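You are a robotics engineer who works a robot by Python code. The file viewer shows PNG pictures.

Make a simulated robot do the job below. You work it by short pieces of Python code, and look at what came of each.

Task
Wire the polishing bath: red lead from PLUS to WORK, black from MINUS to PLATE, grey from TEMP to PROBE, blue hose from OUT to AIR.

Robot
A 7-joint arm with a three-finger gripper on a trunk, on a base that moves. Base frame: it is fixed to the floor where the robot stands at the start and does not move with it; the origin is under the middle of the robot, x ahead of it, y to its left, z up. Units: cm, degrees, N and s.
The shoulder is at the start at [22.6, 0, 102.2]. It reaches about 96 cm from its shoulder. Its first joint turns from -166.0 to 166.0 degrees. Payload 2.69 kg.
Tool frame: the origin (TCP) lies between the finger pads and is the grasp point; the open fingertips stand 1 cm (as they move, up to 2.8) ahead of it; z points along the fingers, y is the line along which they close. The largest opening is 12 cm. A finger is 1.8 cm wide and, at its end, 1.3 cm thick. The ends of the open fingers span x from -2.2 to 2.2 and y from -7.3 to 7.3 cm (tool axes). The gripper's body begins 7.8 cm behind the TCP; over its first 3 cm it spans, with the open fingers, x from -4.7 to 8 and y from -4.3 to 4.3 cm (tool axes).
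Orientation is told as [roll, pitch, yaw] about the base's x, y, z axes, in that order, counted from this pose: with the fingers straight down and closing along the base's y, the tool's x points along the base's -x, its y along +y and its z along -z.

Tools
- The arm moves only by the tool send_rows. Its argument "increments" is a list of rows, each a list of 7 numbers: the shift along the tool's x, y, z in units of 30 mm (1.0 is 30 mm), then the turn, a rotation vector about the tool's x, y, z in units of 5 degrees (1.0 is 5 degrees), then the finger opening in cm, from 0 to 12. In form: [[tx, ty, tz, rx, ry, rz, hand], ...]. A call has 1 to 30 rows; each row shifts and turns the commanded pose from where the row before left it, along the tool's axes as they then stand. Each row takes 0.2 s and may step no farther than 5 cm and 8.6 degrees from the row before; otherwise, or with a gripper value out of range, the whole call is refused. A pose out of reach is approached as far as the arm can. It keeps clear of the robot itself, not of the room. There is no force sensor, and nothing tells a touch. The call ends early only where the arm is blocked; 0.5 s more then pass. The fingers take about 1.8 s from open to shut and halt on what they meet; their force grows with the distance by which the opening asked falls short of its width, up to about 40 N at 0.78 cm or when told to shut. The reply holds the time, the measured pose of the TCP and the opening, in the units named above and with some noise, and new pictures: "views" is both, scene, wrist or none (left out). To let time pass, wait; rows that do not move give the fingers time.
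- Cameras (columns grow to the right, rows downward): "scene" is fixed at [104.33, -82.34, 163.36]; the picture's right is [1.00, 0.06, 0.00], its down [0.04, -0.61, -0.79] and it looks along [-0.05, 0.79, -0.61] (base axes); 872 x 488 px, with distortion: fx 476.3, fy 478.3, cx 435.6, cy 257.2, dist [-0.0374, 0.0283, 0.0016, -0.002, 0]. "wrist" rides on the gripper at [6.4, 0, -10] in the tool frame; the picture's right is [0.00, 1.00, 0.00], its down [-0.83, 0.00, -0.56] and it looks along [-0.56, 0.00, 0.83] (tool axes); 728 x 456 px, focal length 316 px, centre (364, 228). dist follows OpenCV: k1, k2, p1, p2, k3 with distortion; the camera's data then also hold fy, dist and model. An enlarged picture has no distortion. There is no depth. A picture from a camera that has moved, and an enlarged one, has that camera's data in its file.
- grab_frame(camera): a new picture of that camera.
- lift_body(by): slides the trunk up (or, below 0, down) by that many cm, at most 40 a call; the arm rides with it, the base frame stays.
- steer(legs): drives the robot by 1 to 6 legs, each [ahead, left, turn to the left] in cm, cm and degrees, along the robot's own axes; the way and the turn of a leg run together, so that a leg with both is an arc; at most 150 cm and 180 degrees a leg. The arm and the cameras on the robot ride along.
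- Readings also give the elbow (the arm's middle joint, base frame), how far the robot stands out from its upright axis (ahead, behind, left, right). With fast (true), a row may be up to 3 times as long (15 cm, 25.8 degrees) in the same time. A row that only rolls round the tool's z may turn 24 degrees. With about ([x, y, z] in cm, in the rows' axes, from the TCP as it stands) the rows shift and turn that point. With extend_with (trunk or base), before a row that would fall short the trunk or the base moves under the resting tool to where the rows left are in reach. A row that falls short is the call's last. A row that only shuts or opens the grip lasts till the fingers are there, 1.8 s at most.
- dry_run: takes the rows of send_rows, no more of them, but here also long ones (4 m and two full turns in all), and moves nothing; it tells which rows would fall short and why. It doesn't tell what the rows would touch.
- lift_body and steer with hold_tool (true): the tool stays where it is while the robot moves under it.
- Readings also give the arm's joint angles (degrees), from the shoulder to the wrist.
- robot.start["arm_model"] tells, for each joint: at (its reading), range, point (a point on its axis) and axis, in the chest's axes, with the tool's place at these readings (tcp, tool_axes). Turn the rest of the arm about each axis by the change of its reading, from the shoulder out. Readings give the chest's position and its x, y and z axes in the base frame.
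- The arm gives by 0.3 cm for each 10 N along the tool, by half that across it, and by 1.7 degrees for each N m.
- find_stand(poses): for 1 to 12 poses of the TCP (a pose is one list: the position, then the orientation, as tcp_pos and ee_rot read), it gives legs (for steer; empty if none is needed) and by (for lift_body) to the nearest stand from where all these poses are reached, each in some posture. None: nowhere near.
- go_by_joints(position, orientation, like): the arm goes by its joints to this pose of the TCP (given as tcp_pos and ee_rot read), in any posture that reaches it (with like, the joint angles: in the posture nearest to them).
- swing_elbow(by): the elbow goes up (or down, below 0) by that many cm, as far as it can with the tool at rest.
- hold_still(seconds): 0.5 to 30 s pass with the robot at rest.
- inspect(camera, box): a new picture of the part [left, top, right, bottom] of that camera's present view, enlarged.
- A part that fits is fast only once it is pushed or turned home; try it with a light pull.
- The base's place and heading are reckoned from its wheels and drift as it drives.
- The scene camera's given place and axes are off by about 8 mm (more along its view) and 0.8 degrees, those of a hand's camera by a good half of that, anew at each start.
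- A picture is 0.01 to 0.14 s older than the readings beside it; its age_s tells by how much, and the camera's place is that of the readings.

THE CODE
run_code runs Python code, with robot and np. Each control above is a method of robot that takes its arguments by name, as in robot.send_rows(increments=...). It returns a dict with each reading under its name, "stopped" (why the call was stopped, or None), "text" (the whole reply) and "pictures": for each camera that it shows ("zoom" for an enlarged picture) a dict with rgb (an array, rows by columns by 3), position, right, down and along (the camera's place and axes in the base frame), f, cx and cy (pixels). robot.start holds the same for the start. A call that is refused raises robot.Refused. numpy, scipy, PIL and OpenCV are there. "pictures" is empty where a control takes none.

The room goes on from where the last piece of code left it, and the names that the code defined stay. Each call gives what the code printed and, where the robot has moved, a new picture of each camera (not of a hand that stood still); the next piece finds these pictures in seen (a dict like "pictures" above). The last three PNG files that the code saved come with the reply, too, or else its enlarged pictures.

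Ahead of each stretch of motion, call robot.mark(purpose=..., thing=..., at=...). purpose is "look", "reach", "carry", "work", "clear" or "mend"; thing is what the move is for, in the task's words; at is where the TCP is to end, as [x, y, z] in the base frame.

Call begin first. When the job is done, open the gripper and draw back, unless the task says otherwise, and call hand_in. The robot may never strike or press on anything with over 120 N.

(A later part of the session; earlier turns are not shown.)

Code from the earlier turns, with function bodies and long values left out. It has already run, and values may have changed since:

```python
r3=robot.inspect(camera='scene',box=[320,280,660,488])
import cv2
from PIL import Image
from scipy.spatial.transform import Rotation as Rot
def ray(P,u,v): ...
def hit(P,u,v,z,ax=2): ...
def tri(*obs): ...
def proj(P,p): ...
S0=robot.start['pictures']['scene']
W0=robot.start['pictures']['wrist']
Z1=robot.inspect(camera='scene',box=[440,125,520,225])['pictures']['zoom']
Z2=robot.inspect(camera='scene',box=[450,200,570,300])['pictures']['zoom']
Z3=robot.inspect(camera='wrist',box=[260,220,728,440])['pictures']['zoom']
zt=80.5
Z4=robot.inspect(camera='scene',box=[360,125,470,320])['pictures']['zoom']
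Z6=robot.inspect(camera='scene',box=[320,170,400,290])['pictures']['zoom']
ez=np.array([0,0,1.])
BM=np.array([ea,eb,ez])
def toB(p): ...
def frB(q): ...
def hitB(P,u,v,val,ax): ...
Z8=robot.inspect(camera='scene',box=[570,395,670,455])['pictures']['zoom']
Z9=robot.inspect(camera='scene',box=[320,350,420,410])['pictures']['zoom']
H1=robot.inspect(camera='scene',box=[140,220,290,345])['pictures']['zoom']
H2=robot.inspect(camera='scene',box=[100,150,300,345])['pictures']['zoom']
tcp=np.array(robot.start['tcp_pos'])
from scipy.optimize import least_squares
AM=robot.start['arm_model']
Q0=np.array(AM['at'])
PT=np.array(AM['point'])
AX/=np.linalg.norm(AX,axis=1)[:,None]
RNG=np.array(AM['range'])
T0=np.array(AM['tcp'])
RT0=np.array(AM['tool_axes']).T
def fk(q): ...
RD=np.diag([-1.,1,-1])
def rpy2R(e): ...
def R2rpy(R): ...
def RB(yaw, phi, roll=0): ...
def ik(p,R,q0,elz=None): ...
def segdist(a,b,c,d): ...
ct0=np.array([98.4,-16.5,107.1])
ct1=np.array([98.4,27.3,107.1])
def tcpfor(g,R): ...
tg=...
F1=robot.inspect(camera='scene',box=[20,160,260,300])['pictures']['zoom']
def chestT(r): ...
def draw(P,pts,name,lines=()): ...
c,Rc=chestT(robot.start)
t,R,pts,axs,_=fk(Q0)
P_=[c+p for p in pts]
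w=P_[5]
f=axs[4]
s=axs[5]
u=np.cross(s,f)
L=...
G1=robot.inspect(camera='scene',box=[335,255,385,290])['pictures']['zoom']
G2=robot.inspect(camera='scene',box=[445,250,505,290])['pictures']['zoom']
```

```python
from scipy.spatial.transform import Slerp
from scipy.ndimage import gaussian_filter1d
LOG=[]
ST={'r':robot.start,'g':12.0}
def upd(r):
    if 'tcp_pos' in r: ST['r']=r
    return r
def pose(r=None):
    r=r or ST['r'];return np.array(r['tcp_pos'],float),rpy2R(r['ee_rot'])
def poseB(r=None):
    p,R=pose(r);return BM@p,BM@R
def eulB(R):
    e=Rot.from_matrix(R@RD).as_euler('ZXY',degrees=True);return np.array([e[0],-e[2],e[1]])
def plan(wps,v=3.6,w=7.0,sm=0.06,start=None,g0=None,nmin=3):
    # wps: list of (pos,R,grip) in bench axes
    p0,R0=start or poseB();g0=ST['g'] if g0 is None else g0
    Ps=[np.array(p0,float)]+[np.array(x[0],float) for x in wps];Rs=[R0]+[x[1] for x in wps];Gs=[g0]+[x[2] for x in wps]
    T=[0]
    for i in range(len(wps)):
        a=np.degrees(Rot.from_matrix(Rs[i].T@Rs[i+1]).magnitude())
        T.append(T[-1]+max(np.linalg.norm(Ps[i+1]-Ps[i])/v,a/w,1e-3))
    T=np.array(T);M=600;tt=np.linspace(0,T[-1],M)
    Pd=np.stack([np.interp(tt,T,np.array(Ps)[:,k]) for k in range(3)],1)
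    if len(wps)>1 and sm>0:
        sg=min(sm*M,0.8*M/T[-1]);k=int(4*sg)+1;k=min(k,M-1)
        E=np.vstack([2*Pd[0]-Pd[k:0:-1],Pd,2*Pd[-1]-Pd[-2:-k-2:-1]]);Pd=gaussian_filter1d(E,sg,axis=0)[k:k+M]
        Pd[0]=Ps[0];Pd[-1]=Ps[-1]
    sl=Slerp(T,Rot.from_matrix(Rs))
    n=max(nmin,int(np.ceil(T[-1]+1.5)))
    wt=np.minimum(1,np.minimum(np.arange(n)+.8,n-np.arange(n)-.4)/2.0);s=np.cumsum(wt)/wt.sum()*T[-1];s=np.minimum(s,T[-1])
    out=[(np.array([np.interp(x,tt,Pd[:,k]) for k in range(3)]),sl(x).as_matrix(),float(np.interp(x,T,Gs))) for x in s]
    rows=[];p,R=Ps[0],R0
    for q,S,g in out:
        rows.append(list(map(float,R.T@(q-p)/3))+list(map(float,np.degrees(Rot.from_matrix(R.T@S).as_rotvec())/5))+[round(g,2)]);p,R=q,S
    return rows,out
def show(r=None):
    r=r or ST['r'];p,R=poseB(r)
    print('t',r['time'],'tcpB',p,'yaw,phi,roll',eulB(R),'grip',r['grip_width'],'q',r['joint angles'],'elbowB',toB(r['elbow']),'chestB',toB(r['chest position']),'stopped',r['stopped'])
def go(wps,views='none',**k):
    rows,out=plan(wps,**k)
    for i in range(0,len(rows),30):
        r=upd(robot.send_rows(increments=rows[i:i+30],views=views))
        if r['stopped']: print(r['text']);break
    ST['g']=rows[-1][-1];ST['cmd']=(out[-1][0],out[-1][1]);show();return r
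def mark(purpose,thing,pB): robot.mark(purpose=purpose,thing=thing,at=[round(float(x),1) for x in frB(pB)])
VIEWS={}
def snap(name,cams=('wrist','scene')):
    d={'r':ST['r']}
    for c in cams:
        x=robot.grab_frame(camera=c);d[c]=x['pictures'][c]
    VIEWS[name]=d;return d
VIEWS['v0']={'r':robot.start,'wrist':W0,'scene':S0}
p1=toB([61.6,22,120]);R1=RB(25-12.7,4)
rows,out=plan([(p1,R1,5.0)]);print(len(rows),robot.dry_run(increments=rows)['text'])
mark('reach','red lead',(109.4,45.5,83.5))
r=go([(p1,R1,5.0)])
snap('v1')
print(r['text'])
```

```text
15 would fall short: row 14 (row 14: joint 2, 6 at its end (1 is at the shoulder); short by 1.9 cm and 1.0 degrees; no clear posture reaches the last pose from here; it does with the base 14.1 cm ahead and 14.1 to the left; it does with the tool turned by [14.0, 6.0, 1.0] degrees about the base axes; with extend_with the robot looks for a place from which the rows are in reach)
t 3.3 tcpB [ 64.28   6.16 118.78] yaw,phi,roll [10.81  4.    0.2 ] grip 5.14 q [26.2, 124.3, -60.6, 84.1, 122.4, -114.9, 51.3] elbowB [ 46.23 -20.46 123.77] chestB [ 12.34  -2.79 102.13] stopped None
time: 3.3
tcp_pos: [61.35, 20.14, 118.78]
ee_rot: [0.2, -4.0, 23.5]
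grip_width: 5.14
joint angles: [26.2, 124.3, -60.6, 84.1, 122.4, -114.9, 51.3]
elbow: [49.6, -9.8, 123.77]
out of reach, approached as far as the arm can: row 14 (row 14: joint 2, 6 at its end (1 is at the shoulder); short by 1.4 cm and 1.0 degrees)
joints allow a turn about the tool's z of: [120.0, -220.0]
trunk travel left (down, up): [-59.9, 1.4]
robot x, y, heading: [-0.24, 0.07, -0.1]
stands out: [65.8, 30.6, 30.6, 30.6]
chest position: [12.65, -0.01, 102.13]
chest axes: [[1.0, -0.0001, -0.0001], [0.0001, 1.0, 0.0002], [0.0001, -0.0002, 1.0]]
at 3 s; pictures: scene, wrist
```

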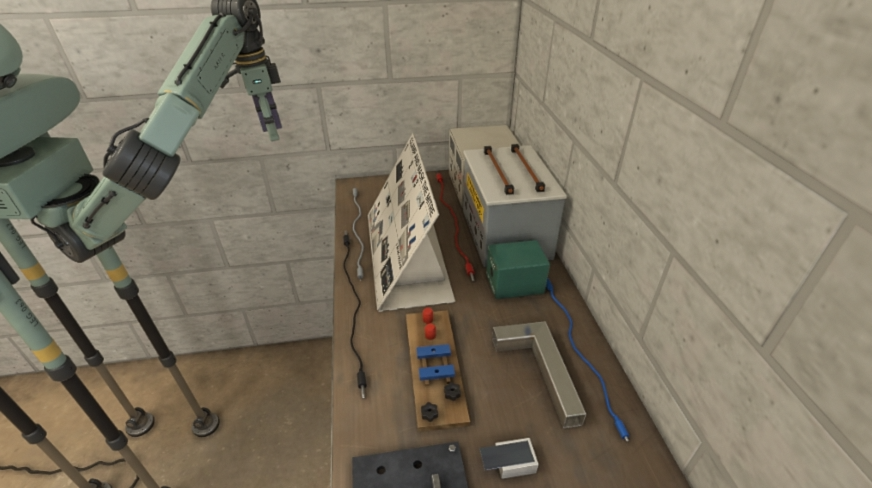

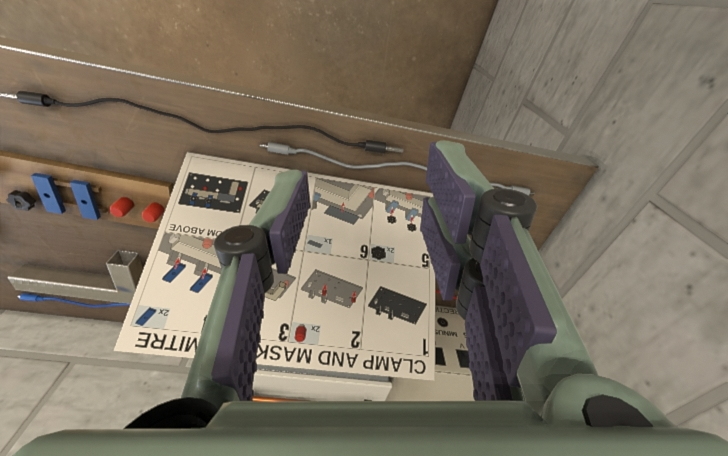

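```python
W1=VIEWS['v1']['wrist']
for n,a,b in [('cardTR',(Z4,495,223),(114,351)),('cardTL',(Z4,430,21),(434,379)),('cardFR',(Z4,343,463),(188,152)),('benchFL',(Z6,337,36),(597,164)),('blkTip',(Z6,378,247),(402,150)),('greyTip',(G1,444,346),(260,145)),('blkRear',(Z9,364,190),(42,100))]:
    p,e=tri(a,(W1,*b));print(n,toB(p),e)
p,e=tri((W0,333,301.5),(W1,18,97));print('wrist only blk front',toB(p),e)
p,e=tri((W0,356,298),(W1,42,100));print('wrist only blk rear',toB(p),e)
p,e=tri((W0,463,378),(W1,150,216));print('wrist only cap',toB(p),e)
p,e=tri((W0,500,297),(W1,188,152));print('wrist only cardFR',toB(p),e)
H4=robot.inspect(camera='scene',box=[200,0,330,150])['pictures']['zoom']
p,R=pose()
draw(H4,[p+R@np.array(q) for q in [(0,0,0),(0,-2.5,2.8),(2.2,2.5,2.8),(-2.2,2.5,2.8),(6.4,0,-10),(-4.7,0,-7.8),(-4.7,0,-10.8)]],'a.png')
```

```text
cardTR [ 97.95 -17.87 107.55] [0.49, 0.49]
cardTL [ 97.32  22.63 108.12] [1.07, 1.07]
cardFR [ 83.17 -18.06  81.93] [0.08, 0.08]
benchFL [72.61 44.42 84.79] [0.87, 0.87]
blkTip [75.87 14.45 83.96] [0.31, 0.31]
greyTip [79.47 -6.79 82.7 ] [0.08, 0.08]
blkRear [ 78.55 -36.86  82.29] [0.08, 0.08]
wrist only blk front [ 78.91 -40.39  81.33] [0.42, 0.42]
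wrist only blk rear [ 78.75 -37.28  81.41] [0.34, 0.34]
wrist only cap [ 95.56 -25.19  83.67] [0.17, 0.17]
wrist only cardFR [ 83.96 -18.88  79.98] [0.2, 0.2]
at 3 s; pictures: a.png
```

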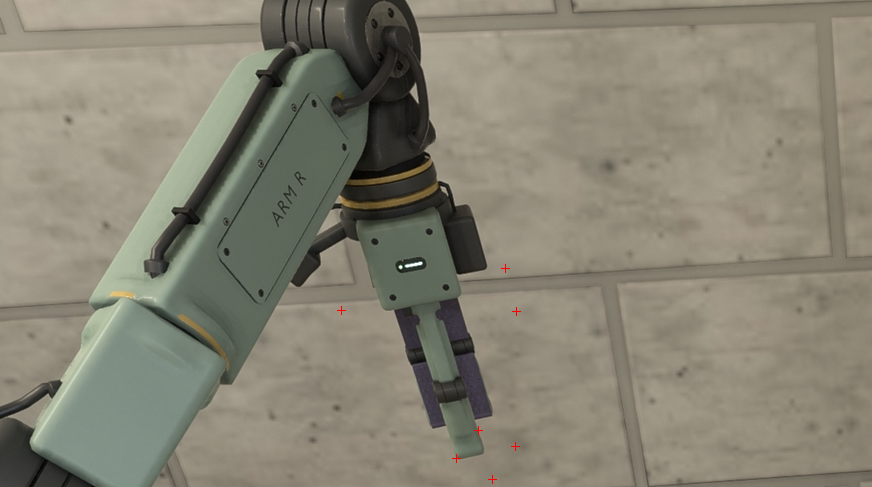

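```python
for k in VIEWS:
    p,R=pose(VIEWS[k]['r']);W=VIEWS[k]['wrist']
    print(k,R.T@(W['position']-p),R.T@W['right'],R.T@W['down'],R.T@W['along'])
def zoom(cam,box,name=None):
    Z=robot.inspect(camera=cam,box=[int(round(b)) for b in box])['pictures']['zoom']
    if name: Image.fromarray(Z['rgb']).save(name)
    return Z
H5=zoom('scene',[225,55,305,150],'a.png')
WA=zoom('wrist',[0,60,300,248],'b.png')
WB=zoom('wrist',[330,120,630,308],'c.png')
print({a:b for a,b in WA.items() if a!='rgb'});print({a:b for a,b in H5.items() if a!='rgb'})
```

```text
v0 [ 6.64  0.28 -9.99] [ 0.  1. -0.] [-0.83  0.   -0.56] [-0.56  0.    0.83]
v1 [  6.38   0.08 -10.16] [0. 1. 0.] [-0.83  0.   -0.56] [-0.56  0.    0.83]
{'position': array([ 54.85,  17.36, 128.47]), 'right': array([-0.4 ,  0.92,  0.  ]), 'down': array([0.72, 0.32, 0.61]), 'along': array([ 0.56,  0.25, -0.79]), 'f': 767.7, 'cx': 882.9, 'cy': 407.5, 'age_s': 0.04}
{'position': array([104.33, -82.34, 163.36]), 'right': array([1.  , 0.06, 0.  ]), 'down': array([ 0.04, -0.61, -0.79]), 'along': array([-0.05,  0.79, -0.61]), 'f': 2407.9, 'cx': 1303.7, 'cy': 1029.3, 'age_s': 0.034}
at 3 s; pictures: a.png, b.png, c.png
```

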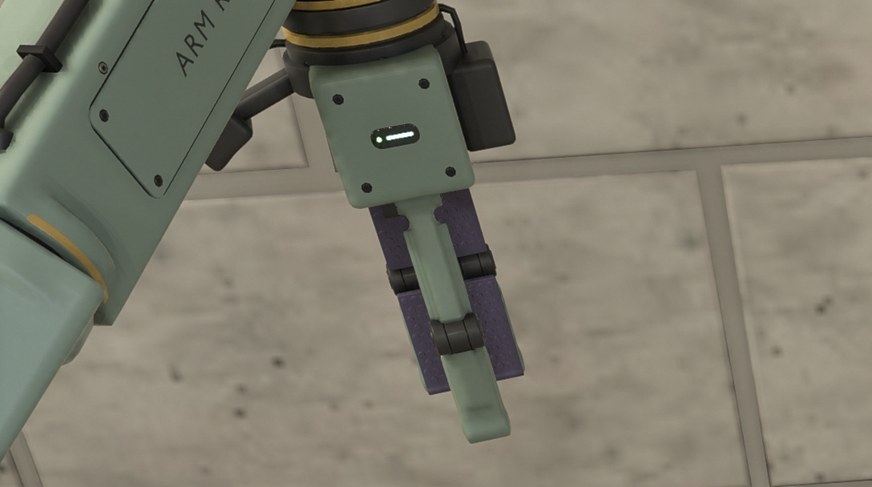

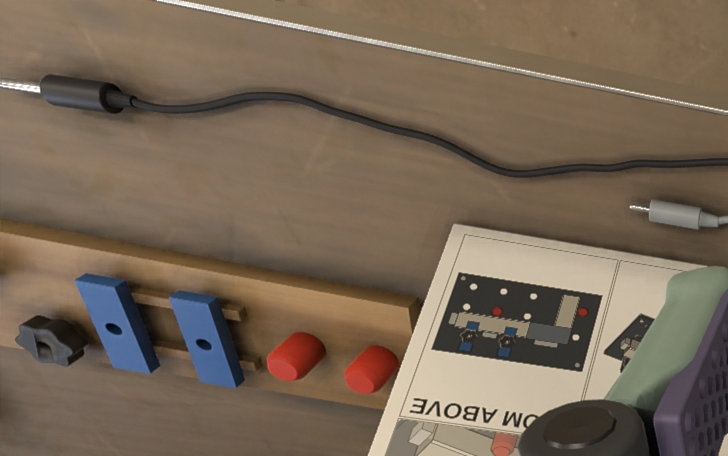

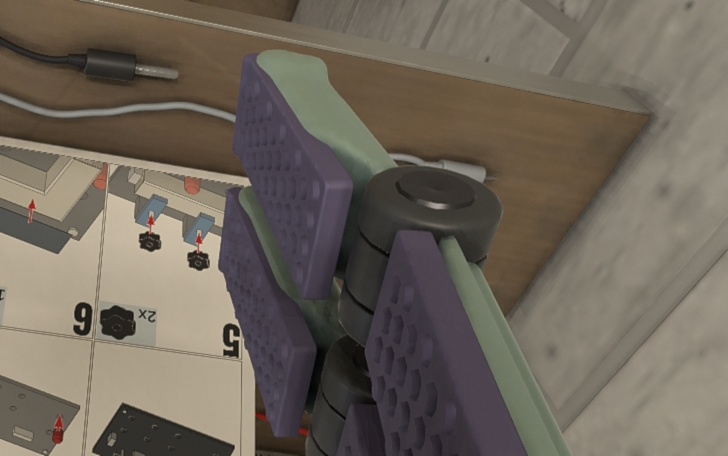

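```python
for i in range(6):
    x=robot.grab_frame(camera='wrist');P=x['pictures']['wrist']
    print([k for k in x if k not in('pictures',)],np.round(P['position'],3).tolist(),P['right'].tolist(),P['along'].tolist())
print(x['text'])
for k in VIEWS:
    r=VIEWS[k]['r'];c,Rc=chestT(r);t,R,_,_,_=fk(np.array(r['joint angles']))
    t=c+Rc@t;R=Rc@R;W=VIEWS[k]['wrist']
    print(k,t,r['tcp_pos'],R2rpy(R),R.T@(W['position']-t))
```

```text
['stopped', 'text', 'taken'] [54.85, 17.36, 128.47] [-0.4022, 0.9156, 0.0024] [0.5593, 0.2477, -0.7911]
['stopped', 'text', 'taken'] [54.85, 17.36, 128.47] [-0.4022, 0.9156, 0.0024] [0.5593, 0.2477, -0.7911]
['stopped', 'text', 'taken'] [54.85, 17.36, 128.47] [-0.4022, 0.9156, 0.0024] [0.5593, 0.2477, -0.7911]
['stopped', 'text', 'taken'] [54.85, 17.36, 128.47] [-0.4022, 0.9156, 0.0024] [0.5593, 0.2477, -0.7911]
['stopped', 'text', 'taken'] [54.85, 17.36, 128.47] [-0.4022, 0.9156, 0.0024] [0.5593, 0.2477, -0.7911]
['stopped', 'text', 'taken'] [54.85, 17.36, 128.47] [-0.4022, 0.9156, 0.0024] [0.5593, 0.2477, -0.7911]
taken
v0 [ 61.73 -18.13  99.7 ] [61.73, -18.32, 99.65] [ 0.   -0.06  0.01] [ 6.63  0.09 -9.95]
v1 [ 61.48  20.16 118.8 ] [61.35, 20.14, 118.78] [ 0.16 -3.98 23.36] [  6.5    0.09 -10.15]
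at 3 s; pictures: none, as the robot has not moved
```

```python
def cam_R(P): return np.array([P['right'],P['down'],P['along']],float).T
def corr(P,x):
    # x: rotvec (deg, camera axes), shift (cm, camera axes)
    R=cam_R(P);U,_,V=np.linalg.svd(R);R=U@V
    Q=dict(P);R2=R@Rot.from_rotvec(np.radians(x[:3])).as_matrix()
    Q['right'],Q['down'],Q['along']=R2.T;Q['position']=np.array(P['position'],float)+R@x[3:6];return Q
def isS(P): return abs(P['position'][2]-163.36)<.02 and abs(P['position'][1]+82.34)<.02
OBS={ 'cardTR':[(Z4,495,223),(W1,114,351)],'cardTL':[(Z4,430,21),(W1,434,379)],'cardFR':[(Z4,343,461),(WA,454,224),(Z3,375,210)],
 'benchFL':[(Z6,337,37),(WB,651,116)],'blkTip':[(Z6,378,247),(WB,178,75)],'greyTip':[(G1,444,346),(WA,630,208)],
 'blkFront':[(Z9,374,291),(WA,44,88),(Z3,110,216)],'blkRelief':[(Z9,360,153),(WA,134,102),(Z3,160,208)],
 'hole1':[(r3['pictures']['zoom'],309,211),(WA,114,329),(Z3,146,345)],'hole2':[(r3['pictures']['zoom'],301,162),(WA,204,345),(Z3,202,339)],
 'cap1':[(r3['pictures']['zoom'],293,107),(WA,287,364),(Z3,263,339)],'cap2':[(r3['pictures']['zoom'],288,71),(WA,364,376),(Z3,316,335)]}
pv0=pose(VIEWS['v0']['r']);pv1=pose(VIEWS['v1']['r'])
HOBS=[(H1,pv0,lambda zt:(0,-7.3,1),(435,435)),(H1,pv0,lambda zt:(2.2,6,1),(500,247)),(H1,pv0,lambda zt:(-2.2,6,1),(583,248)),
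      (H5,pv1,lambda zt:(0,-3.85,zt),(491,439)),(H5,pv1,lambda zt:(2.2,2.57,zt),(429,394)),(H5,pv1,lambda zt:(-2.2,2.57,zt),(523,375))]
names=list(OBS)
def resid(x):
    xs,xw,zt_=x[:6],x[6:12],x[12];r=list(xs[:3]/.6)+list(xs[3:]/np.array([.6,.6,1.0]))+list(xw[:3]/.35)+list(xw[3:]/.35)+[(zt_-2.6)/.3]
    for i,n in enumerate(names):
        p=x[13+3*i:16+3*i]
        for P,u,v in OBS[n]:
            Q=corr(P,xs if isS(P) else xw);r+=list((proj(Q,p)-(u,v))/P['f']/(0.0012 if isS(P) else 0.003))
    for P,(p,R),fq,uv in HOBS:
        r+=list((proj(corr(P,xs),p+R@np.array(fq(zt_)))-uv)/P['f']/0.002)
    return np.array(r)
x0=np.r_[np.zeros(12),2.6,np.concatenate([tri(*OBS[n])[0] for n in names])]
s=least_squares(resid,x0);XS,XW=s.x[:6],s.x[6:12];print(XS,XW,s.x[12],np.sqrt(np.mean(s.fun**2)))
for i,n in enumerate(names):print(n,toB(s.x[13+3*i:16+3*i]))
def C(P): return corr(P,XS if isS(P) else XW)
for n,(u,v) in dict(tableFL=(335,179),tableF2=(331,487),tableFm=(333,330),wallR1=(690,487),wallR2=(560,262)).items(): print(n,hitB(C(S0),u,v,80.3,2))
for n,(u,v) in dict(pFR=(370,481),bFR=(312,328)).items():print(n,hitB(C(Z2),u,v,80.3,2))
for n,(u,v) in dict(rectFL=(287,247),rectFR=(347,400)).items():print(n,hitB(C(Z1),u,v,80.3,2))
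print('legR',hitB(C(Z4),509,386,80.6,2))
```

```text
[-0.69  0.48  0.18  0.24  0.53  0.48] [-0.27  0.24  0.33 -0.17  0.03 -0.08] 2.6132298853014526 0.4988291493748791
cardTR [ 99.16 -18.97 106.47]
cardTL [ 99.13  23.07 106.44]
cardFR [ 84.21 -18.81  80.26]
benchFL [74.5  49.53 79.6 ]
blkTip [77.32 15.47 80.65]
greyTip [80.7  -7.29 80.5 ]
blkFront [ 79.38 -40.96  80.7 ]
blkRelief [ 79.36 -36.42  80.56]
hole1 [ 94.99 -41.54  83.05]
hole2 [ 95.22 -35.93  83.09]
cap1 [ 95.3  -30.04  83.97]
cap2 [ 95.59 -25.11  83.97]
tableFL [74.28 48.21 80.3 ]
tableF2 [ 72.97 -61.01  80.3 ]
tableFm [ 73.45 -23.85  80.3 ]
wallR1 [134.78 -71.75  80.3 ]
wallR2 [135.17  -8.74  80.3 ]
pFR [113.97 -20.    80.3 ]
bFR [114.1   -7.51  80.3 ]
rectFL [114.41  44.07  80.3 ]
rectFR [114.35  23.07  80.3 ]
legR [102.24 -10.92  80.6 ]
at 3 s; pictures: none, as the robot has not moved
```

```python
def leg_to(AB,head):
    x,y,h=ST['r']['robot x, y, heading'];t=frB([AB[0],AB[1],0]);hd=np.radians(h)
    d=np.array([[np.cos(hd),np.sin(hd)],[-np.sin(hd),np.cos(hd)]])@(t[:2]-[x,y]);a=np.radians(head-h)
    V=np.eye(2) if abs(a)<1e-4 else np.array([[np.sin(a)/a,-(1-np.cos(a))/a],[(1-np.cos(a))/a,np.sin(a)/a]])
    l=np.linalg.solve(V,d);return [round(float(l[0]),1),round(float(l[1]),1),round(head-h,1)]
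lg=leg_to((31.4,3),12.2);print(lg)
mark('reach','red lead',(110,42,83))
r=upd(robot.steer(legs=[lg]));show();print(r['text'])
snap('v2');
```

```text
[31.1, 6.5, 12.3]
t 5.7 tcpB [ 92.52  23.72 118.91] yaw,phi,roll [24.02  4.    0.3 ] grip 5.14 q [26.2, 124.2, -60.5, 84.2, 122.4, -114.9, 51.3] elbowB [ 81.35  -6.61 123.89] chestB [ 44.06   3.01 102.14] stopped None
time: 5.7
tcp_pos: [85.04, 43.48, 118.91]
ee_rot: [0.3, -4.0, 36.7]
grip_width: 5.14
joint angles: [26.2, 124.2, -60.5, 84.2, 122.4, -114.9, 51.3]
elbow: [80.81, 11.44, 123.89]
trunk travel left (down, up): [-59.9, 1.4]
robot x, y, heading: [30.09, 9.82, 13.1]
stands out: [65.8, 30.6, 30.6, 30.6]
chest position: [42.32, 12.62, 102.14]
chest axes: [[0.9735, 0.2288, -0.0002], [-0.2288, 0.9735, 0.0], [0.0002, 0.0001, 1.0]]
at 6 s; pictures: scene, wrist
```

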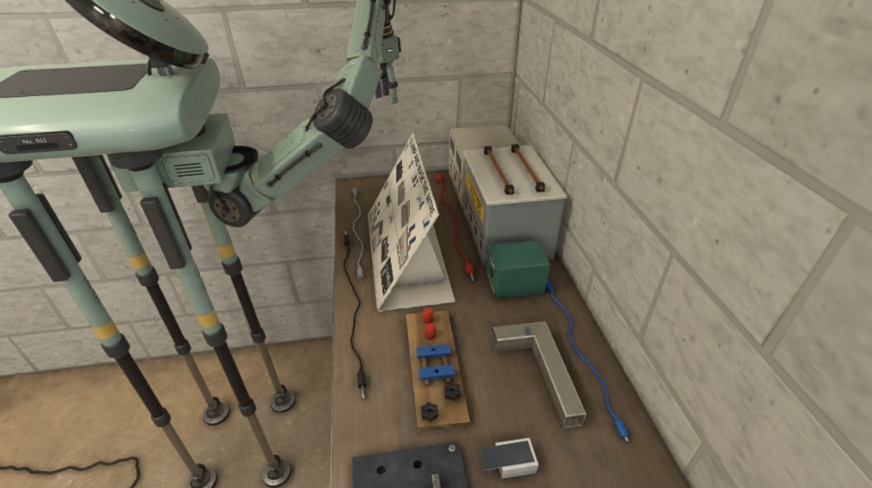

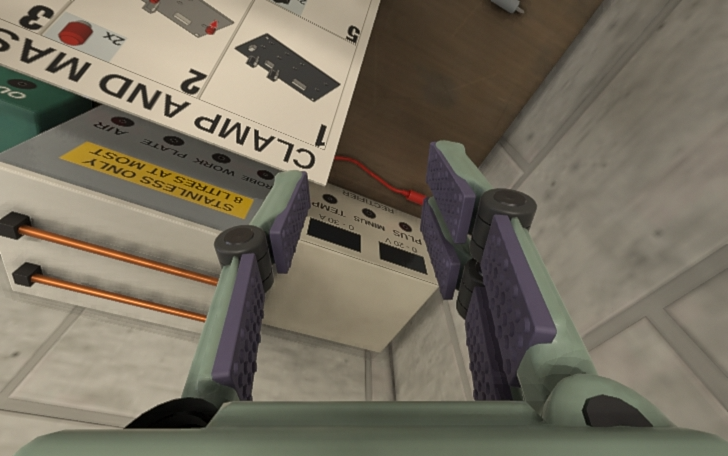

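```python
W2=VIEWS['v2']['wrist']
WC=zoom('wrist',[290,145,450,245],'a.png')
WD=zoom('wrist',[90,85,290,210],'b.png')
WE=zoom('wrist',[0,55,120,130],'c.png')
```

```text
at 6 s; pictures: a.png, b.png, c.png
```

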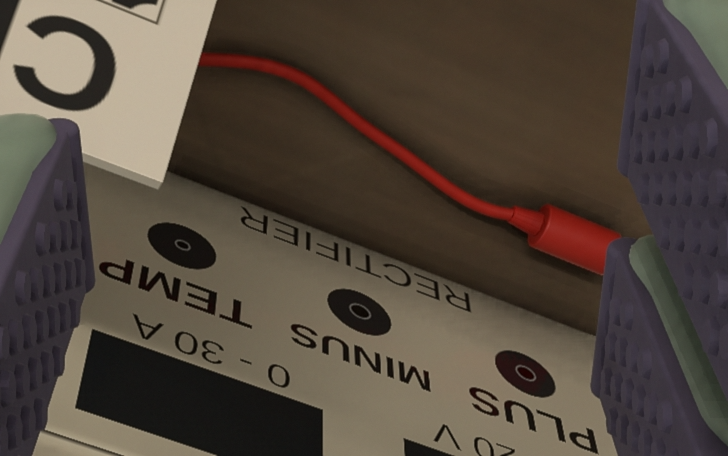

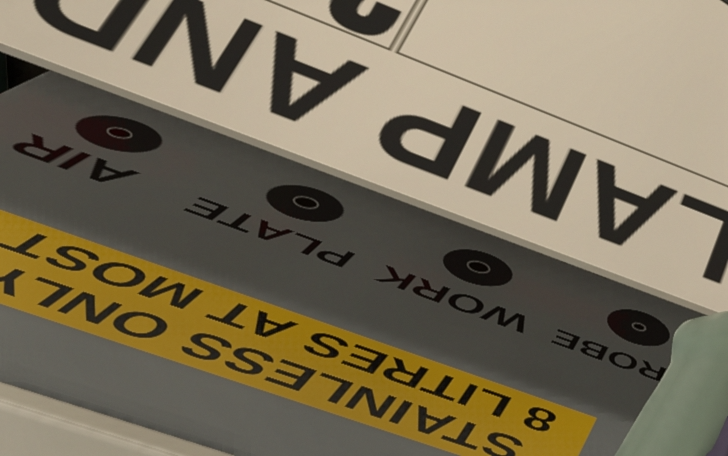

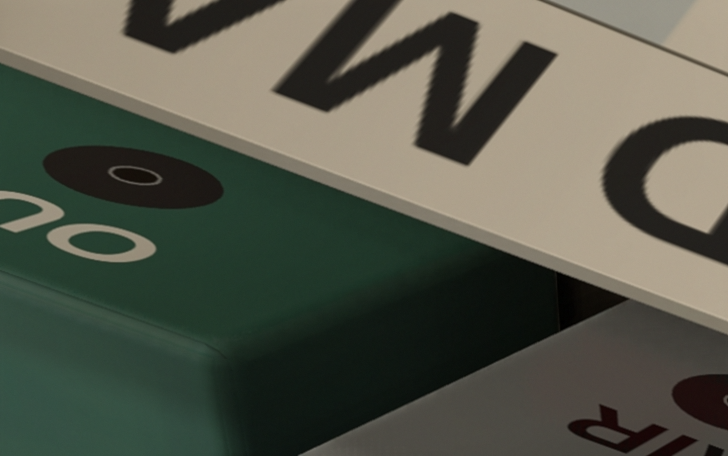

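```python
H6=zoom('scene',[350,25,440,115],'a.png')
S1=zoom('scene',[425,160,475,210],'b.png')
S2=zoom('scene',[455,205,505,270],'c.png')
```

```text
at 6 s; pictures: a.png, b.png, c.png
```

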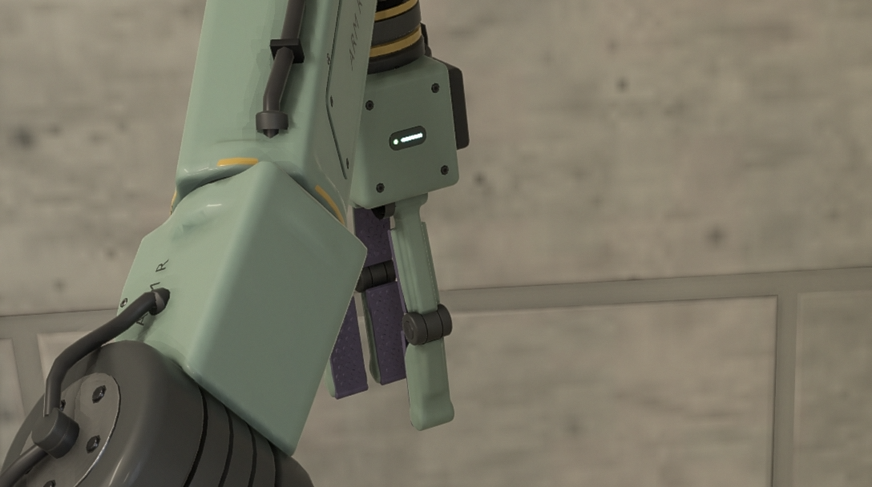

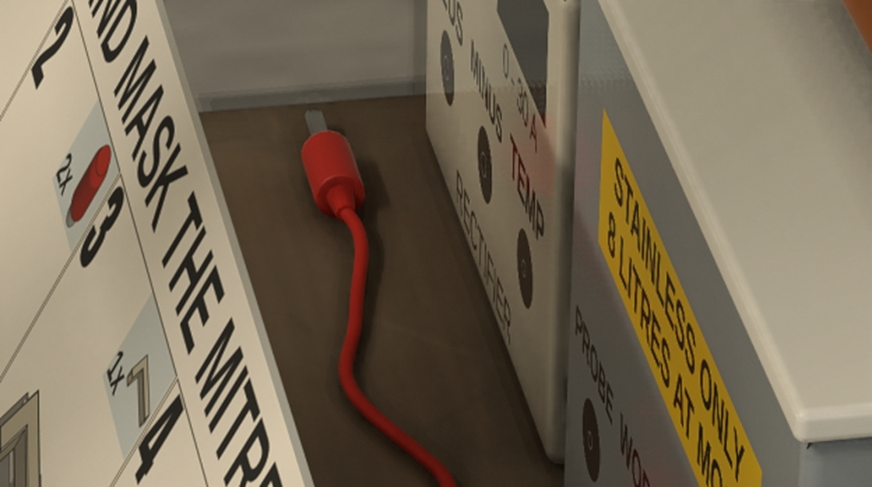

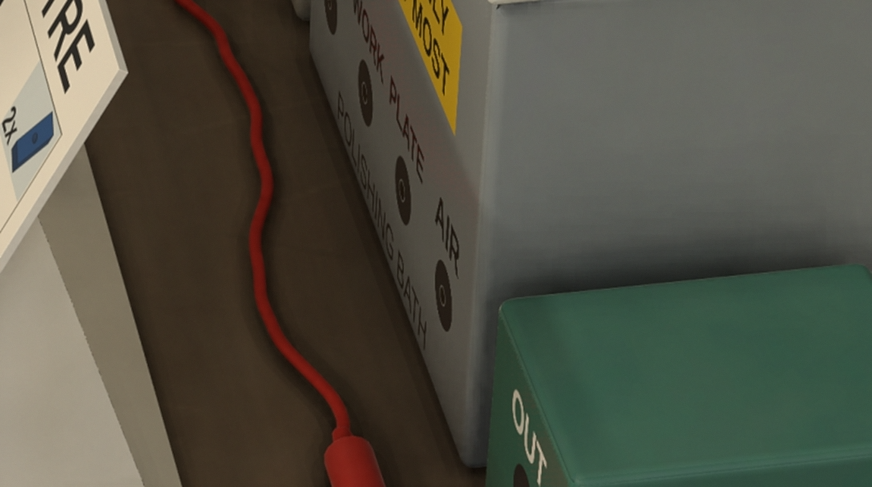

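```python
an=np.radians(33.75)
MR=np.array([[0,1,0],[-np.cos(an),0,-np.sin(an)],[-np.sin(an),0,np.cos(an)]]).T;MP=np.array([6.45,0.05,-10.05])
def est(v):
    r=v['r'];p,R=pose(r);c,Rc=chestT(r);t,Rf,_,_,_=fk(np.array(r['joint angles']));t=c+Rc@t;Rf=Rc@Rf
    U,_,V=np.linalg.svd(cam_R(v['wrist']));Rw=U@V@MR.T
    Rm=Rot.from_matrix([R,Rw,Rf]).mean([1,1,.5]).as_matrix()
    pw=np.array(v['wrist']['position'])-Rm@MP
    return (p+pw+.6*t)/2.6,Rm
for k in VIEWS:
    VIEWS[k]['est']=est(VIEWS[k]);VIEWS[k]['stand']=0 if k in('v0','v1') else 1
    U,_,V=np.linalg.svd(cam_R(VIEWS[k]['wrist']));print(k,VIEWS[k]['est'][0],R2rpy(U@V@MR.T),VIEWS[k]['r']['ee_rot'])
ST['stand']=1
def nrm(P,u,v):
    o,d=ray(P,u,v);R=cam_R(P);q=np.linalg.solve(R,d);return q[:2]/q[2]
RS0=cam_R(S0);U,_,V=np.linalg.svd(RS0);RS0=U@V;PS0=np.array(S0['position'])
PO={}   # name -> list of (view or 'S', normalised xy, sigma rad)
def ob(name,view,P,u,v,px=1.2):
    sg=np.hypot(px/P['f'],0.0004 if view=='S' else 0.0007)
    PO.setdefault(name,[]).append((view,nrm(P,u,v),sg))
def vw(P):
    if isS(P): return 'S'
    return min(VIEWS,key=lambda k:np.linalg.norm(VIEWS[k]['wrist']['position']-P['position']))
for n in OBS:
    for P,u,v in OBS[n]: ob(n,vw(P),P,u,v,2.0 if P['f']>400 else 1.2)
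for n,L in dict(PLUS=[(S1,447,68),(WC,525,373)],MINUS=[(S1,485,165),(WC,359,311)],TEMP=[(S1,524,268),(WC,182,245)],PROBE=[(S1,591,439),(WD,638,327)],
  WORK=[(S2,365,93),(WD,477,267)],PLATE=[(S2,403,190),(WD,305,203)],AIR=[(S2,443,295),(WD,119,133)],OUT=[(G2,637,268),(WE,135,175)],
  red2rel=[(S1,346,211),(WC,512,213)],cardTL=[(WC,161,182)],g2tip=[(W2,523,12),(WB,493,178)]).items():
    for P,u,v in L: ob(n,vw(P),P,u,v,2.0 if n in('red2rel','cardTL') else 1.0)
HO=[]  # hand points seen by the scene camera
def hob(view,P,pt,u,v,px=2.0): HO.append((view,pt,nrm(P,u,v),np.hypot(px/P['f'],.0004)))
HP={'th12':(0,-7.3,1),'fa12':(2.2,6,1),'fb12':(-2.2,6,1),'th5':(0,-3.85,2.6),'fa5':(2.2,2.57,2.6),'fb5':(-2.2,2.57,2.6),
    's1':(1.9,-4.3,-13),'s2':(-1.9,-4.3,-13),'s3':(1.9,-4.3,-8.6),'s4':(-1.9,-4.3,-8.6)}
HS={k:(np.array([.1,.15,.1]) if k.endswith('12') else np.array([.1,.15,.3])) for k in HP}
for k in('s1','s2','s3','s4'):HS[k]=np.array([.5,.3,1.])
for k,uv in dict(th12=(435,435),fa12=(500,247),fb12=(583,248),s1=(328,167),s2=(406,169),s3=(356,230),s4=(431,232)).items():hob('v0',H1,k,*uv,px=1 if k[0]=='s' else 2.5)
for k,uv in dict(th5=(491,439),fa5=(429,394),fb5=(523,375),s1=(337,99),s2=(424,84),s3=(367,188),s4=(451,172)).items():hob('v1',H5,k,*uv,px=1 if k[0]=='s' else 2.5)
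for k,uv in dict(th5=(436,426),fa5=(336,398),fb5=(412,375),s1=(370,105),s2=(435,88),s3=(380,188),s4=(444,171)).items():
    if k!='fb5':hob('v2',H6,k,*uv,px=1 if k[0]=='s' else 2.5)
SOCK=['PLUS','MINUS','TEMP','PROBE','WORK','PLATE','AIR','OUT']
SOL={}
def rv(x): return Rot.from_rotvec(np.radians(x)).as_matrix()
def bundle(verbose=True):
    vs=sorted({o[0] for L in PO.values() for o in L if o[0]!='S'}|{h[0] for h in HO})
    sts=sorted({VIEWS[v]['stand'] for v in vs}-{ST['stand']});pn=[n for n in PO if len(PO[n])>1];hn=sorted({h[1] for h in HO})
    keys=[('S',6),('W',6)]+[(('st',s,ST['stand']),3) for s in sts]+[(('v',v),6) for v in vs]+[(('p',n),3) for n in pn]+[(('h',n),3) for n in hn]
    idx={};i=0;x0=[]
    for k,m in keys:
        idx[k]=slice(i,i+m);i+=m
        if k in SOL:x0+=list(SOL[k])
        elif k[0]=='p':
            A=np.zeros((3,3));b=np.zeros(3)
            for v,xy,sg in PO[k[1]]:
                o,R=campose(v);d=R@np.r_[xy,1];d/=np.linalg.norm(d);M=np.eye(3)-np.outer(d,d);A+=M;b+=M@o
            x0+=list(np.linalg.solve(A,b))
        elif k[0]=='h':x0+=list(HP[k[1]])
        else:x0+=[0]*m
    def res(x,lab=None):
        D={k:x[s] for k,s in idx.items()};r=[D['S']/[.6,.6,.6,.6,.6,1],D['W']/.35]
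        r+=[D[k]/[.8,.8,.7] for k in D if k[0]=='st']+[D[('v',v)]/[.06,.06,.06,.06,.06,.06] for v in vs]
        cams={v:campose(v,D) for v in vs+['S']};hands={v:handpose(v,D) for v in vs}
        for n in pn:
            for v,xy,sg in PO[n]:
                o,R=cams[v];q=R.T@(D[('p',n)]-o);r.append((q[:2]/q[2]-xy)/sg)
                if lab is not None and np.abs(r[-1]).max()>2.2:lab.append((n,v,r[-1].round(1).tolist()))
        for n in hn:r.append((D[('h',n)]-HP[n])/HS[n])
        o,R=cams['S']
        for v,n,xy,sg in HO:
            p,Rh=hands[v];q=R.T@(p+Rh@D[('h',n)]-o);r.append((q[:2]/q[2]-xy)/sg)
            if lab is not None and np.abs(r[-1]).max()>2.2:lab.append((n,v,r[-1].round(1).tolist()))
        z=np.array([D[('p',n)][2] for n in SOCK]);r.append((z[:3]-z[:3].mean())/.02);r.append((z[3:7]-z[3:7].mean())/.02)
        return np.concatenate(r)
    s=least_squares(res,np.array(x0,float),loss='soft_l1',f_scale=2.0,max_nfev=15)
    for k,sl in idx.items():SOL[k]=s.x[sl]
    lab=[];res(s.x,lab)
    if verbose:print('S',SOL['S'],'W',SOL['W'],[(k,SOL[k]) for k in idx if k[0]=='st'],'rms',round(float(np.sqrt(np.mean(s.fun**2))),2),'out',lab)
def handpose(v,D=None):
    D=SOL if D is None else D;p,R=VIEWS[v]['est'];n=D.get(('v',v))
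    if n is not None:p=p+n[3:];R=R@rv(n[:3])
    s=D.get(('st',VIEWS[v]['stand'],ST['stand']))
    if s is not None:
        Rz=rv([0,0,s[2]]);c=np.array([20,5,0.]);p=Rz@(p-c)+c+[s[0],s[1],0];R=Rz@R
    return p,R
def camtool(D=None):
    D=SOL if D is None else D;x=D.get('W',np.zeros(6));return MP+MR@x[3:],MR@rv(x[:3])
def campose(v,D=None):
    D=SOL if D is None else D
    if v=='S':
        x=D.get('S',np.zeros(6));return PS0+RS0@x[3:],RS0@rv(x[:3])
    p,R=handpose(v,D);a,b=camtool(D);return p+R@a,R@b
def C(P,v=None):
    v=v or vw(P);o,R=campose(v);Q=dict(P);Q['position']=o;Q['right'],Q['down'],Q['along']=R.T;return Q
def PB(n): return toB(SOL[('p',n)])
import time;t0=time.time();bundle();print(time.time()-t0)
for k in SOL:
    if k[0]=='p':print(k[1],PB(k[1]))
    if k[0]=='h':print(k[1],SOL[k])
```

```text
v0 [ 61.66 -18.18  99.64] [ 0.01 -0.    0.22] [0.0, 0.0, 0.0]
v1 [ 61.4   20.16 118.83] [ 0.14 -3.96 23.7 ] [0.2, -4.0, 23.5]
v2 [ 85.14  43.42 118.81] [ 0.27 -3.98 36.86] [0.3, -4.0, 36.7]
S [-0.12 -0.15  0.04  0.28  0.29  1.46] W [-0.53 -0.16  0.21 -0.38  0.05  0.34] [(('st', 0, 1), array([-0.81,  0.26,  0.29]))] rms 2.24 out [('cardTL', 'v1', [1.6, 6.4]), ('cardFR', 'S', [-0.4, 2.4]), ('cardFR', 'v0', [3.6, 2.2]), ('benchFL', 'S', [-3.7, -2.4]), ('blkFront', 'v0', [0.8, 3.1]), ('blkRelief', 'v0', [3.1, 1.5]), ('cap1', 'S', [-0.6, 3.3]), ('cap1', 'v0', [2.5, 2.4]), ('cap2', 'S', [-0.6, 3.4]), ('cap2', 'v0', [3.1, 1.5]), ('MINUS', 'S', [-1.5, -3.9]), ('TEMP', 'S', [-2.5, -6.6]), ('AIR', 'S', [-0.6, -4.0]), ('red2rel', 'S', [-0.9, -4.7]), ('th12', 'v0', [1.2, 4.2]), ('fa12', 'v0', [1.3, 3.1]), ('fb12', 'v0', [1.3, 3.6])]
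1.6220242977142334
cardTR [ 97.94 -18.18 107.49]
cardTL [ 97.96  23.01 108.12]
cardFR [ 83.24 -18.49  81.5 ]
benchFL [72.71 44.77 84.73]
blkTip [75.97 14.7  83.6 ]
greyTip [79.66 -6.99 82.28]
blkFront [ 78.71 -40.21  82.02]
blkRelief [ 78.57 -35.63  81.85]
hole1 [ 94.02 -40.86  84.18]
hole2 [ 94.22 -35.32  84.2 ]
cap1 [ 94.25 -29.54  85.03]
cap2 [ 94.48 -24.66  84.97]
PLUS [112.1   39.9   88.01]
MINUS [112.08  33.29  88.  ]
TEMP [112.01  26.68  87.99]
PROBE [112.39  16.64  86.97]
WORK [112.34  10.14  86.95]
PLATE [112.3    3.72  86.95]
AIR [112.22  -2.72  86.94]
OUT [112.24 -14.32  86.52]
red2rel [108.14  37.52  84.5 ]
g2tip [80.57 40.49 80.54]
fa12 [2.27 6.05 0.91]
fa5 [2.3  2.73 2.19]
fb12 [-2.13  6.07  0.9 ]
fb5 [-2.12  2.64  2.33]
s1 [  1.98  -4.19 -13.25]
s2 [ -1.44  -4.18 -13.26]
s3 [ 1.95 -4.07 -9.61]
s4 [-1.45 -4.08 -9.64]
th12 [ 0.07 -7.21  0.9 ]
th5 [ 0.08 -3.68  2.2 ]
at 6 s; pictures: none, as the robot has not moved
```

```python
import inspect as _i
_ls=least_squares
def ls_robust(res,x0):
    s=_ls(res,x0,method='lm')
    for it in range(2):
        w=1/np.sqrt(1+(res(s.x)/2.5)**2);s=_ls(lambda x:res(x)*w,s.x,method='lm')
    return s
def least_squares(f,x0,**k):
    if k.get('loss')=='soft_l1':return ls_robust(f,x0)
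    return _ls(f,x0,**k)
t0=time.time();bundle();print(time.time()-t0)
for k in SOL:
    if k[0]=='p':print(k[1],PB(k[1]))
    if k[0]=='h':print(k[1],SOL[k])
```

```text
S [-0.91  0.14  0.49  0.68  0.15  1.01] W [-0.23  0.06  0.12 -0.16 -0.07 -0.16] [(('st', 0, 1), array([-0.1 ,  0.17,  0.05]))] rms 0.32 out []
1.340203046798706
cardTR [ 99.05 -18.98 106.43]
cardTL [ 99.02  23.09 106.25]
cardFR [ 83.95 -18.85  80.36]
benchFL [74.21 49.2  79.66]
blkTip [77.06 15.41 80.68]
greyTip [80.4  -7.31 80.56]
blkFront [ 79.19 -40.95  80.94]
blkRelief [ 79.09 -36.35  80.74]
hole1 [ 94.73 -41.5   83.23]
hole2 [ 94.98 -35.9   83.23]
cap1 [ 95.03 -30.05  84.05]
cap2 [ 95.3  -25.11  83.99]
PLUS [113.92  41.2   84.76]
MINUS [113.85  34.15  84.76]
TEMP [113.75  27.14  84.76]
PROBE [113.62  16.47  84.84]
WORK [113.53   9.82  84.84]
PLATE [113.47   3.22  84.84]
AIR [113.37  -3.38  84.84]
OUT [113.22 -15.01  84.82]
red2rel [109.88  38.93  80.67]
g2tip [80.58 40.22 80.59]
fa12 [2.19 5.98 1.01]
fa5 [2.19 2.57 2.69]
fb12 [-2.2   6.02  1.  ]
fb5 [-2.19  2.56  2.74]
s1 [  1.73  -4.41 -12.86]
s2 [ -1.68  -4.37 -12.83]
s3 [ 1.71 -4.36 -9.22]
s4 [-1.68 -4.35 -9.2 ]
th12 [ 0.01 -7.22  0.96]
th5 [-0.   -3.82  2.69]
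at 6 s; pictures: none, as the robot has not moved
```

```python
th=np.radians(12.0)
ea=np.array([np.cos(th),np.sin(th),0]);eb=np.array([-np.sin(th),np.cos(th),0]);BM=np.array([ea,eb,ez])
for n in SOCK+['cardTR','cardTL','cardFR','benchFL','red2rel']:print(n,PB(n))
def toolray(v,P,u,w):
    o,d=ray(C(P),u,w);p,R=handpose(v);return R.T@(o-p),R.T@d
def tooltri(L):
    A=np.zeros((3,3));b=np.zeros(3);rs=[]
    for v,P,u,w in L:
        o,d=toolray(v,P,u,w);M=np.eye(3)-np.outer(d,d);A+=M;b+=M@o;rs.append((o,M))
    p=np.linalg.solve(A,b);return p,[round(float(np.linalg.norm(M@(p-o))),2) for o,M in rs]
print('box low',tooltri([('v0',H1,522,196),('v1',H5,514,143),('v2',H6,467,146)]))
print('box top',tooltri([('v1',H5,489,43),('v2',H6,461,69)]))
def toolhit(v,P,u,w,y):
    o,d=toolray(v,P,u,w);return o+d*(y-o[1])/d[1]
for y in(-1.2,-2):
    print(y,[toolhit('v0',H1,u,w,y) for u,w in((221,133),(264,166),(292,135),(252,103))])
    print(y,[toolhit('v1',H5,u,w,y) for u,w in((514,143),(489,43),(219,170),(251,135))])
print('palm',[toolhit('v1',H5,u,w,-4.3) for u,w in((353,207),(472,188),(309,68),(441,57))])
ZT=79.8
lr=hitB(C(Z4),509,386,ZT+.3,2);print('leg',lr,hitB(C(Z4),468,268,lr[1],1),hitB(C(S2),85,150,lr[1],1),hitB(C(S2),180,487,lr[1],1))
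print('baseBR',hitB(C(Z4),536,441,ZT+.3,2),'top',hitB(C(S2),127,72,PB('cardTR')[1],1))
print('bath corner',hitB(C(S2),470,466,ZT,2),'lid',hitB(C(Z1),468,385,-6.0,1),hitB(C(Z1),468,385,112.9,0),hitB(C(Z1),356,127,112.9,0),hitB(C(S1),800,430,112.9,0),hitB(C(Z1),288,20,113.4,0))
for n,(P,u,v) in dict(r1tip=(G2,413,371),r1f=(G2,386,281),r1l=(G2,346,288),r1r=(G2,425,275),r1b=(G2,353,195),r1rel=(G2,343,152),r2b=(S1,337,194),r2tip=(S1,314,116),r2f=(S1,324,152),r2bW=(WC,546,228),r2w=(WC,605,254)).items():print(n,hitB(C(P),u,v,ZT+.9,2))
```

```text
PLUS [113.41  42.59  84.76]
MINUS [113.42  35.54  84.76]
TEMP [113.41  28.52  84.76]
PROBE [113.41  17.86  84.84]
WORK [113.4   11.2   84.84]
PLATE [113.42   4.61  84.84]
AIR [113.4   -2.    84.84]
OUT [113.39 -13.63  84.82]
cardTR [ 99.27 -17.76 106.43]
cardTL [ 98.73  24.29 106.25]
cardFR [ 84.17 -17.82  80.36]
benchFL [73.6  50.1  79.66]
red2rel [109.4   40.27  80.67]
box low (array([-4.57, -1.47, -8.96]), [0.01, 0.02, 0.01])
box top (array([ -4.65,  -1.51, -12.77]), [0.33, 0.33])
-1.2 [array([  8.45,  -1.2 , -11.94]), array([  7.15,  -1.2 , -10.08]), array([  5.19,  -1.2 , -11.94]), array([  6.38,  -1.2 , -13.7 ])]
-1.2 [array([-4.56, -1.2 , -8.87]), array([ -4.68,  -1.2 , -13.03]), array([  7.25,  -1.2 , -10.02]), array([  5.58,  -1.2 , -11.15])]
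-2 [array([  7.79,  -2.  , -12.59]), array([  6.51,  -2.  , -10.76]), array([  4.57,  -2.  , -12.59]), array([  5.74,  -2.  , -14.33])]
-2 [array([-4.54, -2.  , -9.12]), array([ -4.66,  -2.  , -13.25]), array([  7.18,  -2.  , -10.27]), array([  5.52,  -2.  , -11.39])]
palm [array([ 2.47, -4.3 , -8.56]), array([-2.34, -4.3 , -8.39]), array([  2.41,  -4.3 , -14.19]), array([ -2.63,  -4.3 , -13.71])]
leg [102.11  -9.19  80.1 ] [98.01 -9.19 95.78] [99.36 -9.19 97.7 ] [102.55  -9.19  83.27]
baseBR [103.36 -17.77  80.1 ] top [ 99.32 -17.76 106.27]
bath corner [113.82  -5.68  79.8 ] lid [113.08  -6.   100.17] [112.9   -6.62 100.58] [112.9   21.24 101.11] [112.9   -7.14 100.84] [113.4   46.17  97.  ]
r1tip [109.33 -11.48  80.7 ]
r1f [109.39  -8.51  80.7 ]
r1l [108.49  -8.6   80.7 ]
r1r [110.27  -8.46  80.7 ]
r1b [109.29  -5.55  80.7 ]
r1rel [109.38  -4.04  80.7 ]
r2b [109.32  41.49  80.7 ]
r2tip [109.42  47.25  80.7 ]
r2f [109.35  44.56  80.7 ]
r2bW [109.38  41.78  80.7 ]
r2w [109.46  44.51  80.7 ]
at 6 s; pictures: none, as the robot has not moved
```

```python
def boxpts(lo,hi,st=0.8):
    g=[np.linspace(lo[i],hi[i],max(2,int(np.ceil((hi[i]-lo[i])/st))+1)) for i in range(3)]
    P=np.stack(np.meshgrid(*g,indexing='ij'),-1).reshape(-1,3)
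    return P[np.any(np.isclose(P,lo)|np.isclose(P,hi),1)]
def cylpts(r,a,b,st=.8):
    t=np.linspace(0,2*np.pi,24,endpoint=False);return np.array([[r*np.cos(x),r*np.sin(x),z] for x in t for z in np.linspace(a,b,int((b-a)/st)+2)])
def handparts(g):
    zt_=2.8-(7-np.sqrt(49-((g-2.66)/2)**2));h=g/2
    camq=np.array([[8.45,-11.95],[7.2,-10.05],[5.2,-11.6],[6.4,-13.6]])
    cam=np.array([[*(camq[i]+(camq[(i+1)%4]-camq[i])*s)[:1],y,(camq[i]+(camq[(i+1)%4]-camq[i])*s)[1]] for i in range(4) for s in(0,.33,.66) for y in(-1.25,0,1.25)])
    return dict(palm=boxpts((-2.6,-4.35,-14),(2.6,4.35,-8.2)),box=boxpts((-4.65,-1.6,-13),(-2.6,1.6,-8.9)),cam=cam,
      fing=np.vstack([boxpts((-2.2,h,-1.5),(2.2,h+1.3,zt_)),boxpts((-.9,-h-1.3,-1.5),(.9,-h,zt_)),boxpts((-2.3,h,-8),(2.3,h+1.8,-1.5)),boxpts((-1.1,-h-1.8,-8),(1.1,-h,-1.5))]),flange=cylpts(3.7,-21,-14))
def armparts(q,ch,Rc):
    t,R,pts,axs,_=fk(q);w=pts[5];f=axs[4];s=axs[5];u=np.cross(s,f);F=np.array([f,s,u]).T
    fore=np.vstack([boxpts((-24,-3.2,-3.6),(-6,3.2,3.6)),boxpts((-6,-3.2,-2.8),(-3.5,3.2,2.8))])
    e=pts[3];s4=axs[3];F4=np.array([f,s4,np.cross(s4,f)]).T
    a=axs[2];Fu=np.array([a,s4-(s4@a)*a,np.cross(s4,a)]).T
    out=dict(fore=w+fore@F.T,wrist=w+cylpts(3.6,-3.9,3.9)@np.array([f,u,s]).T,elbow=np.vstack([e+boxpts((0,-3.5,-4),(12,3.5,4))@F4.T,e+cylpts(5,-4.5,4.5)@F4[:,[0,2,1]].T]),upper=pts[1]+boxpts((0,-4,-4),(33,4,4),1.5)@Fu.T)
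    return {k:ch+v@Rc.T for k,v in out.items()}
def overlay(P,v,name):
    r=VIEWS[v]['r'];c,Rc=chestT(r);q=np.array(r['joint angles']);parts=armparts(q,c,Rc);t,R,*_=fk(q);t=c+Rc@t;R=Rc@R
    parts.update({k:t+x@R.T for k,x in handparts(r['grip_width']).items()})
    p,Rh=handpose(v);Q=C(P);im=np.ascontiguousarray(P['rgb'].copy())
    for k,x in parts.items():
        x=p+(x-t)@R@Rh.T;uv=np.array([proj(Q,y) for y in x]).astype(np.int32);cv2.polylines(im,[cv2.convexHull(uv)],True,(255,255,0),1,cv2.LINE_AA)
    Image.fromarray(im).save(name)
overlay(F1,'v0','a.png');overlay(H4,'v1','b.png');H7=zoom('scene',[180,0,480,240]);overlay(H7,'v2','c.png')
```

```text
at 6 s; pictures: a.png, b.png, c.png
```

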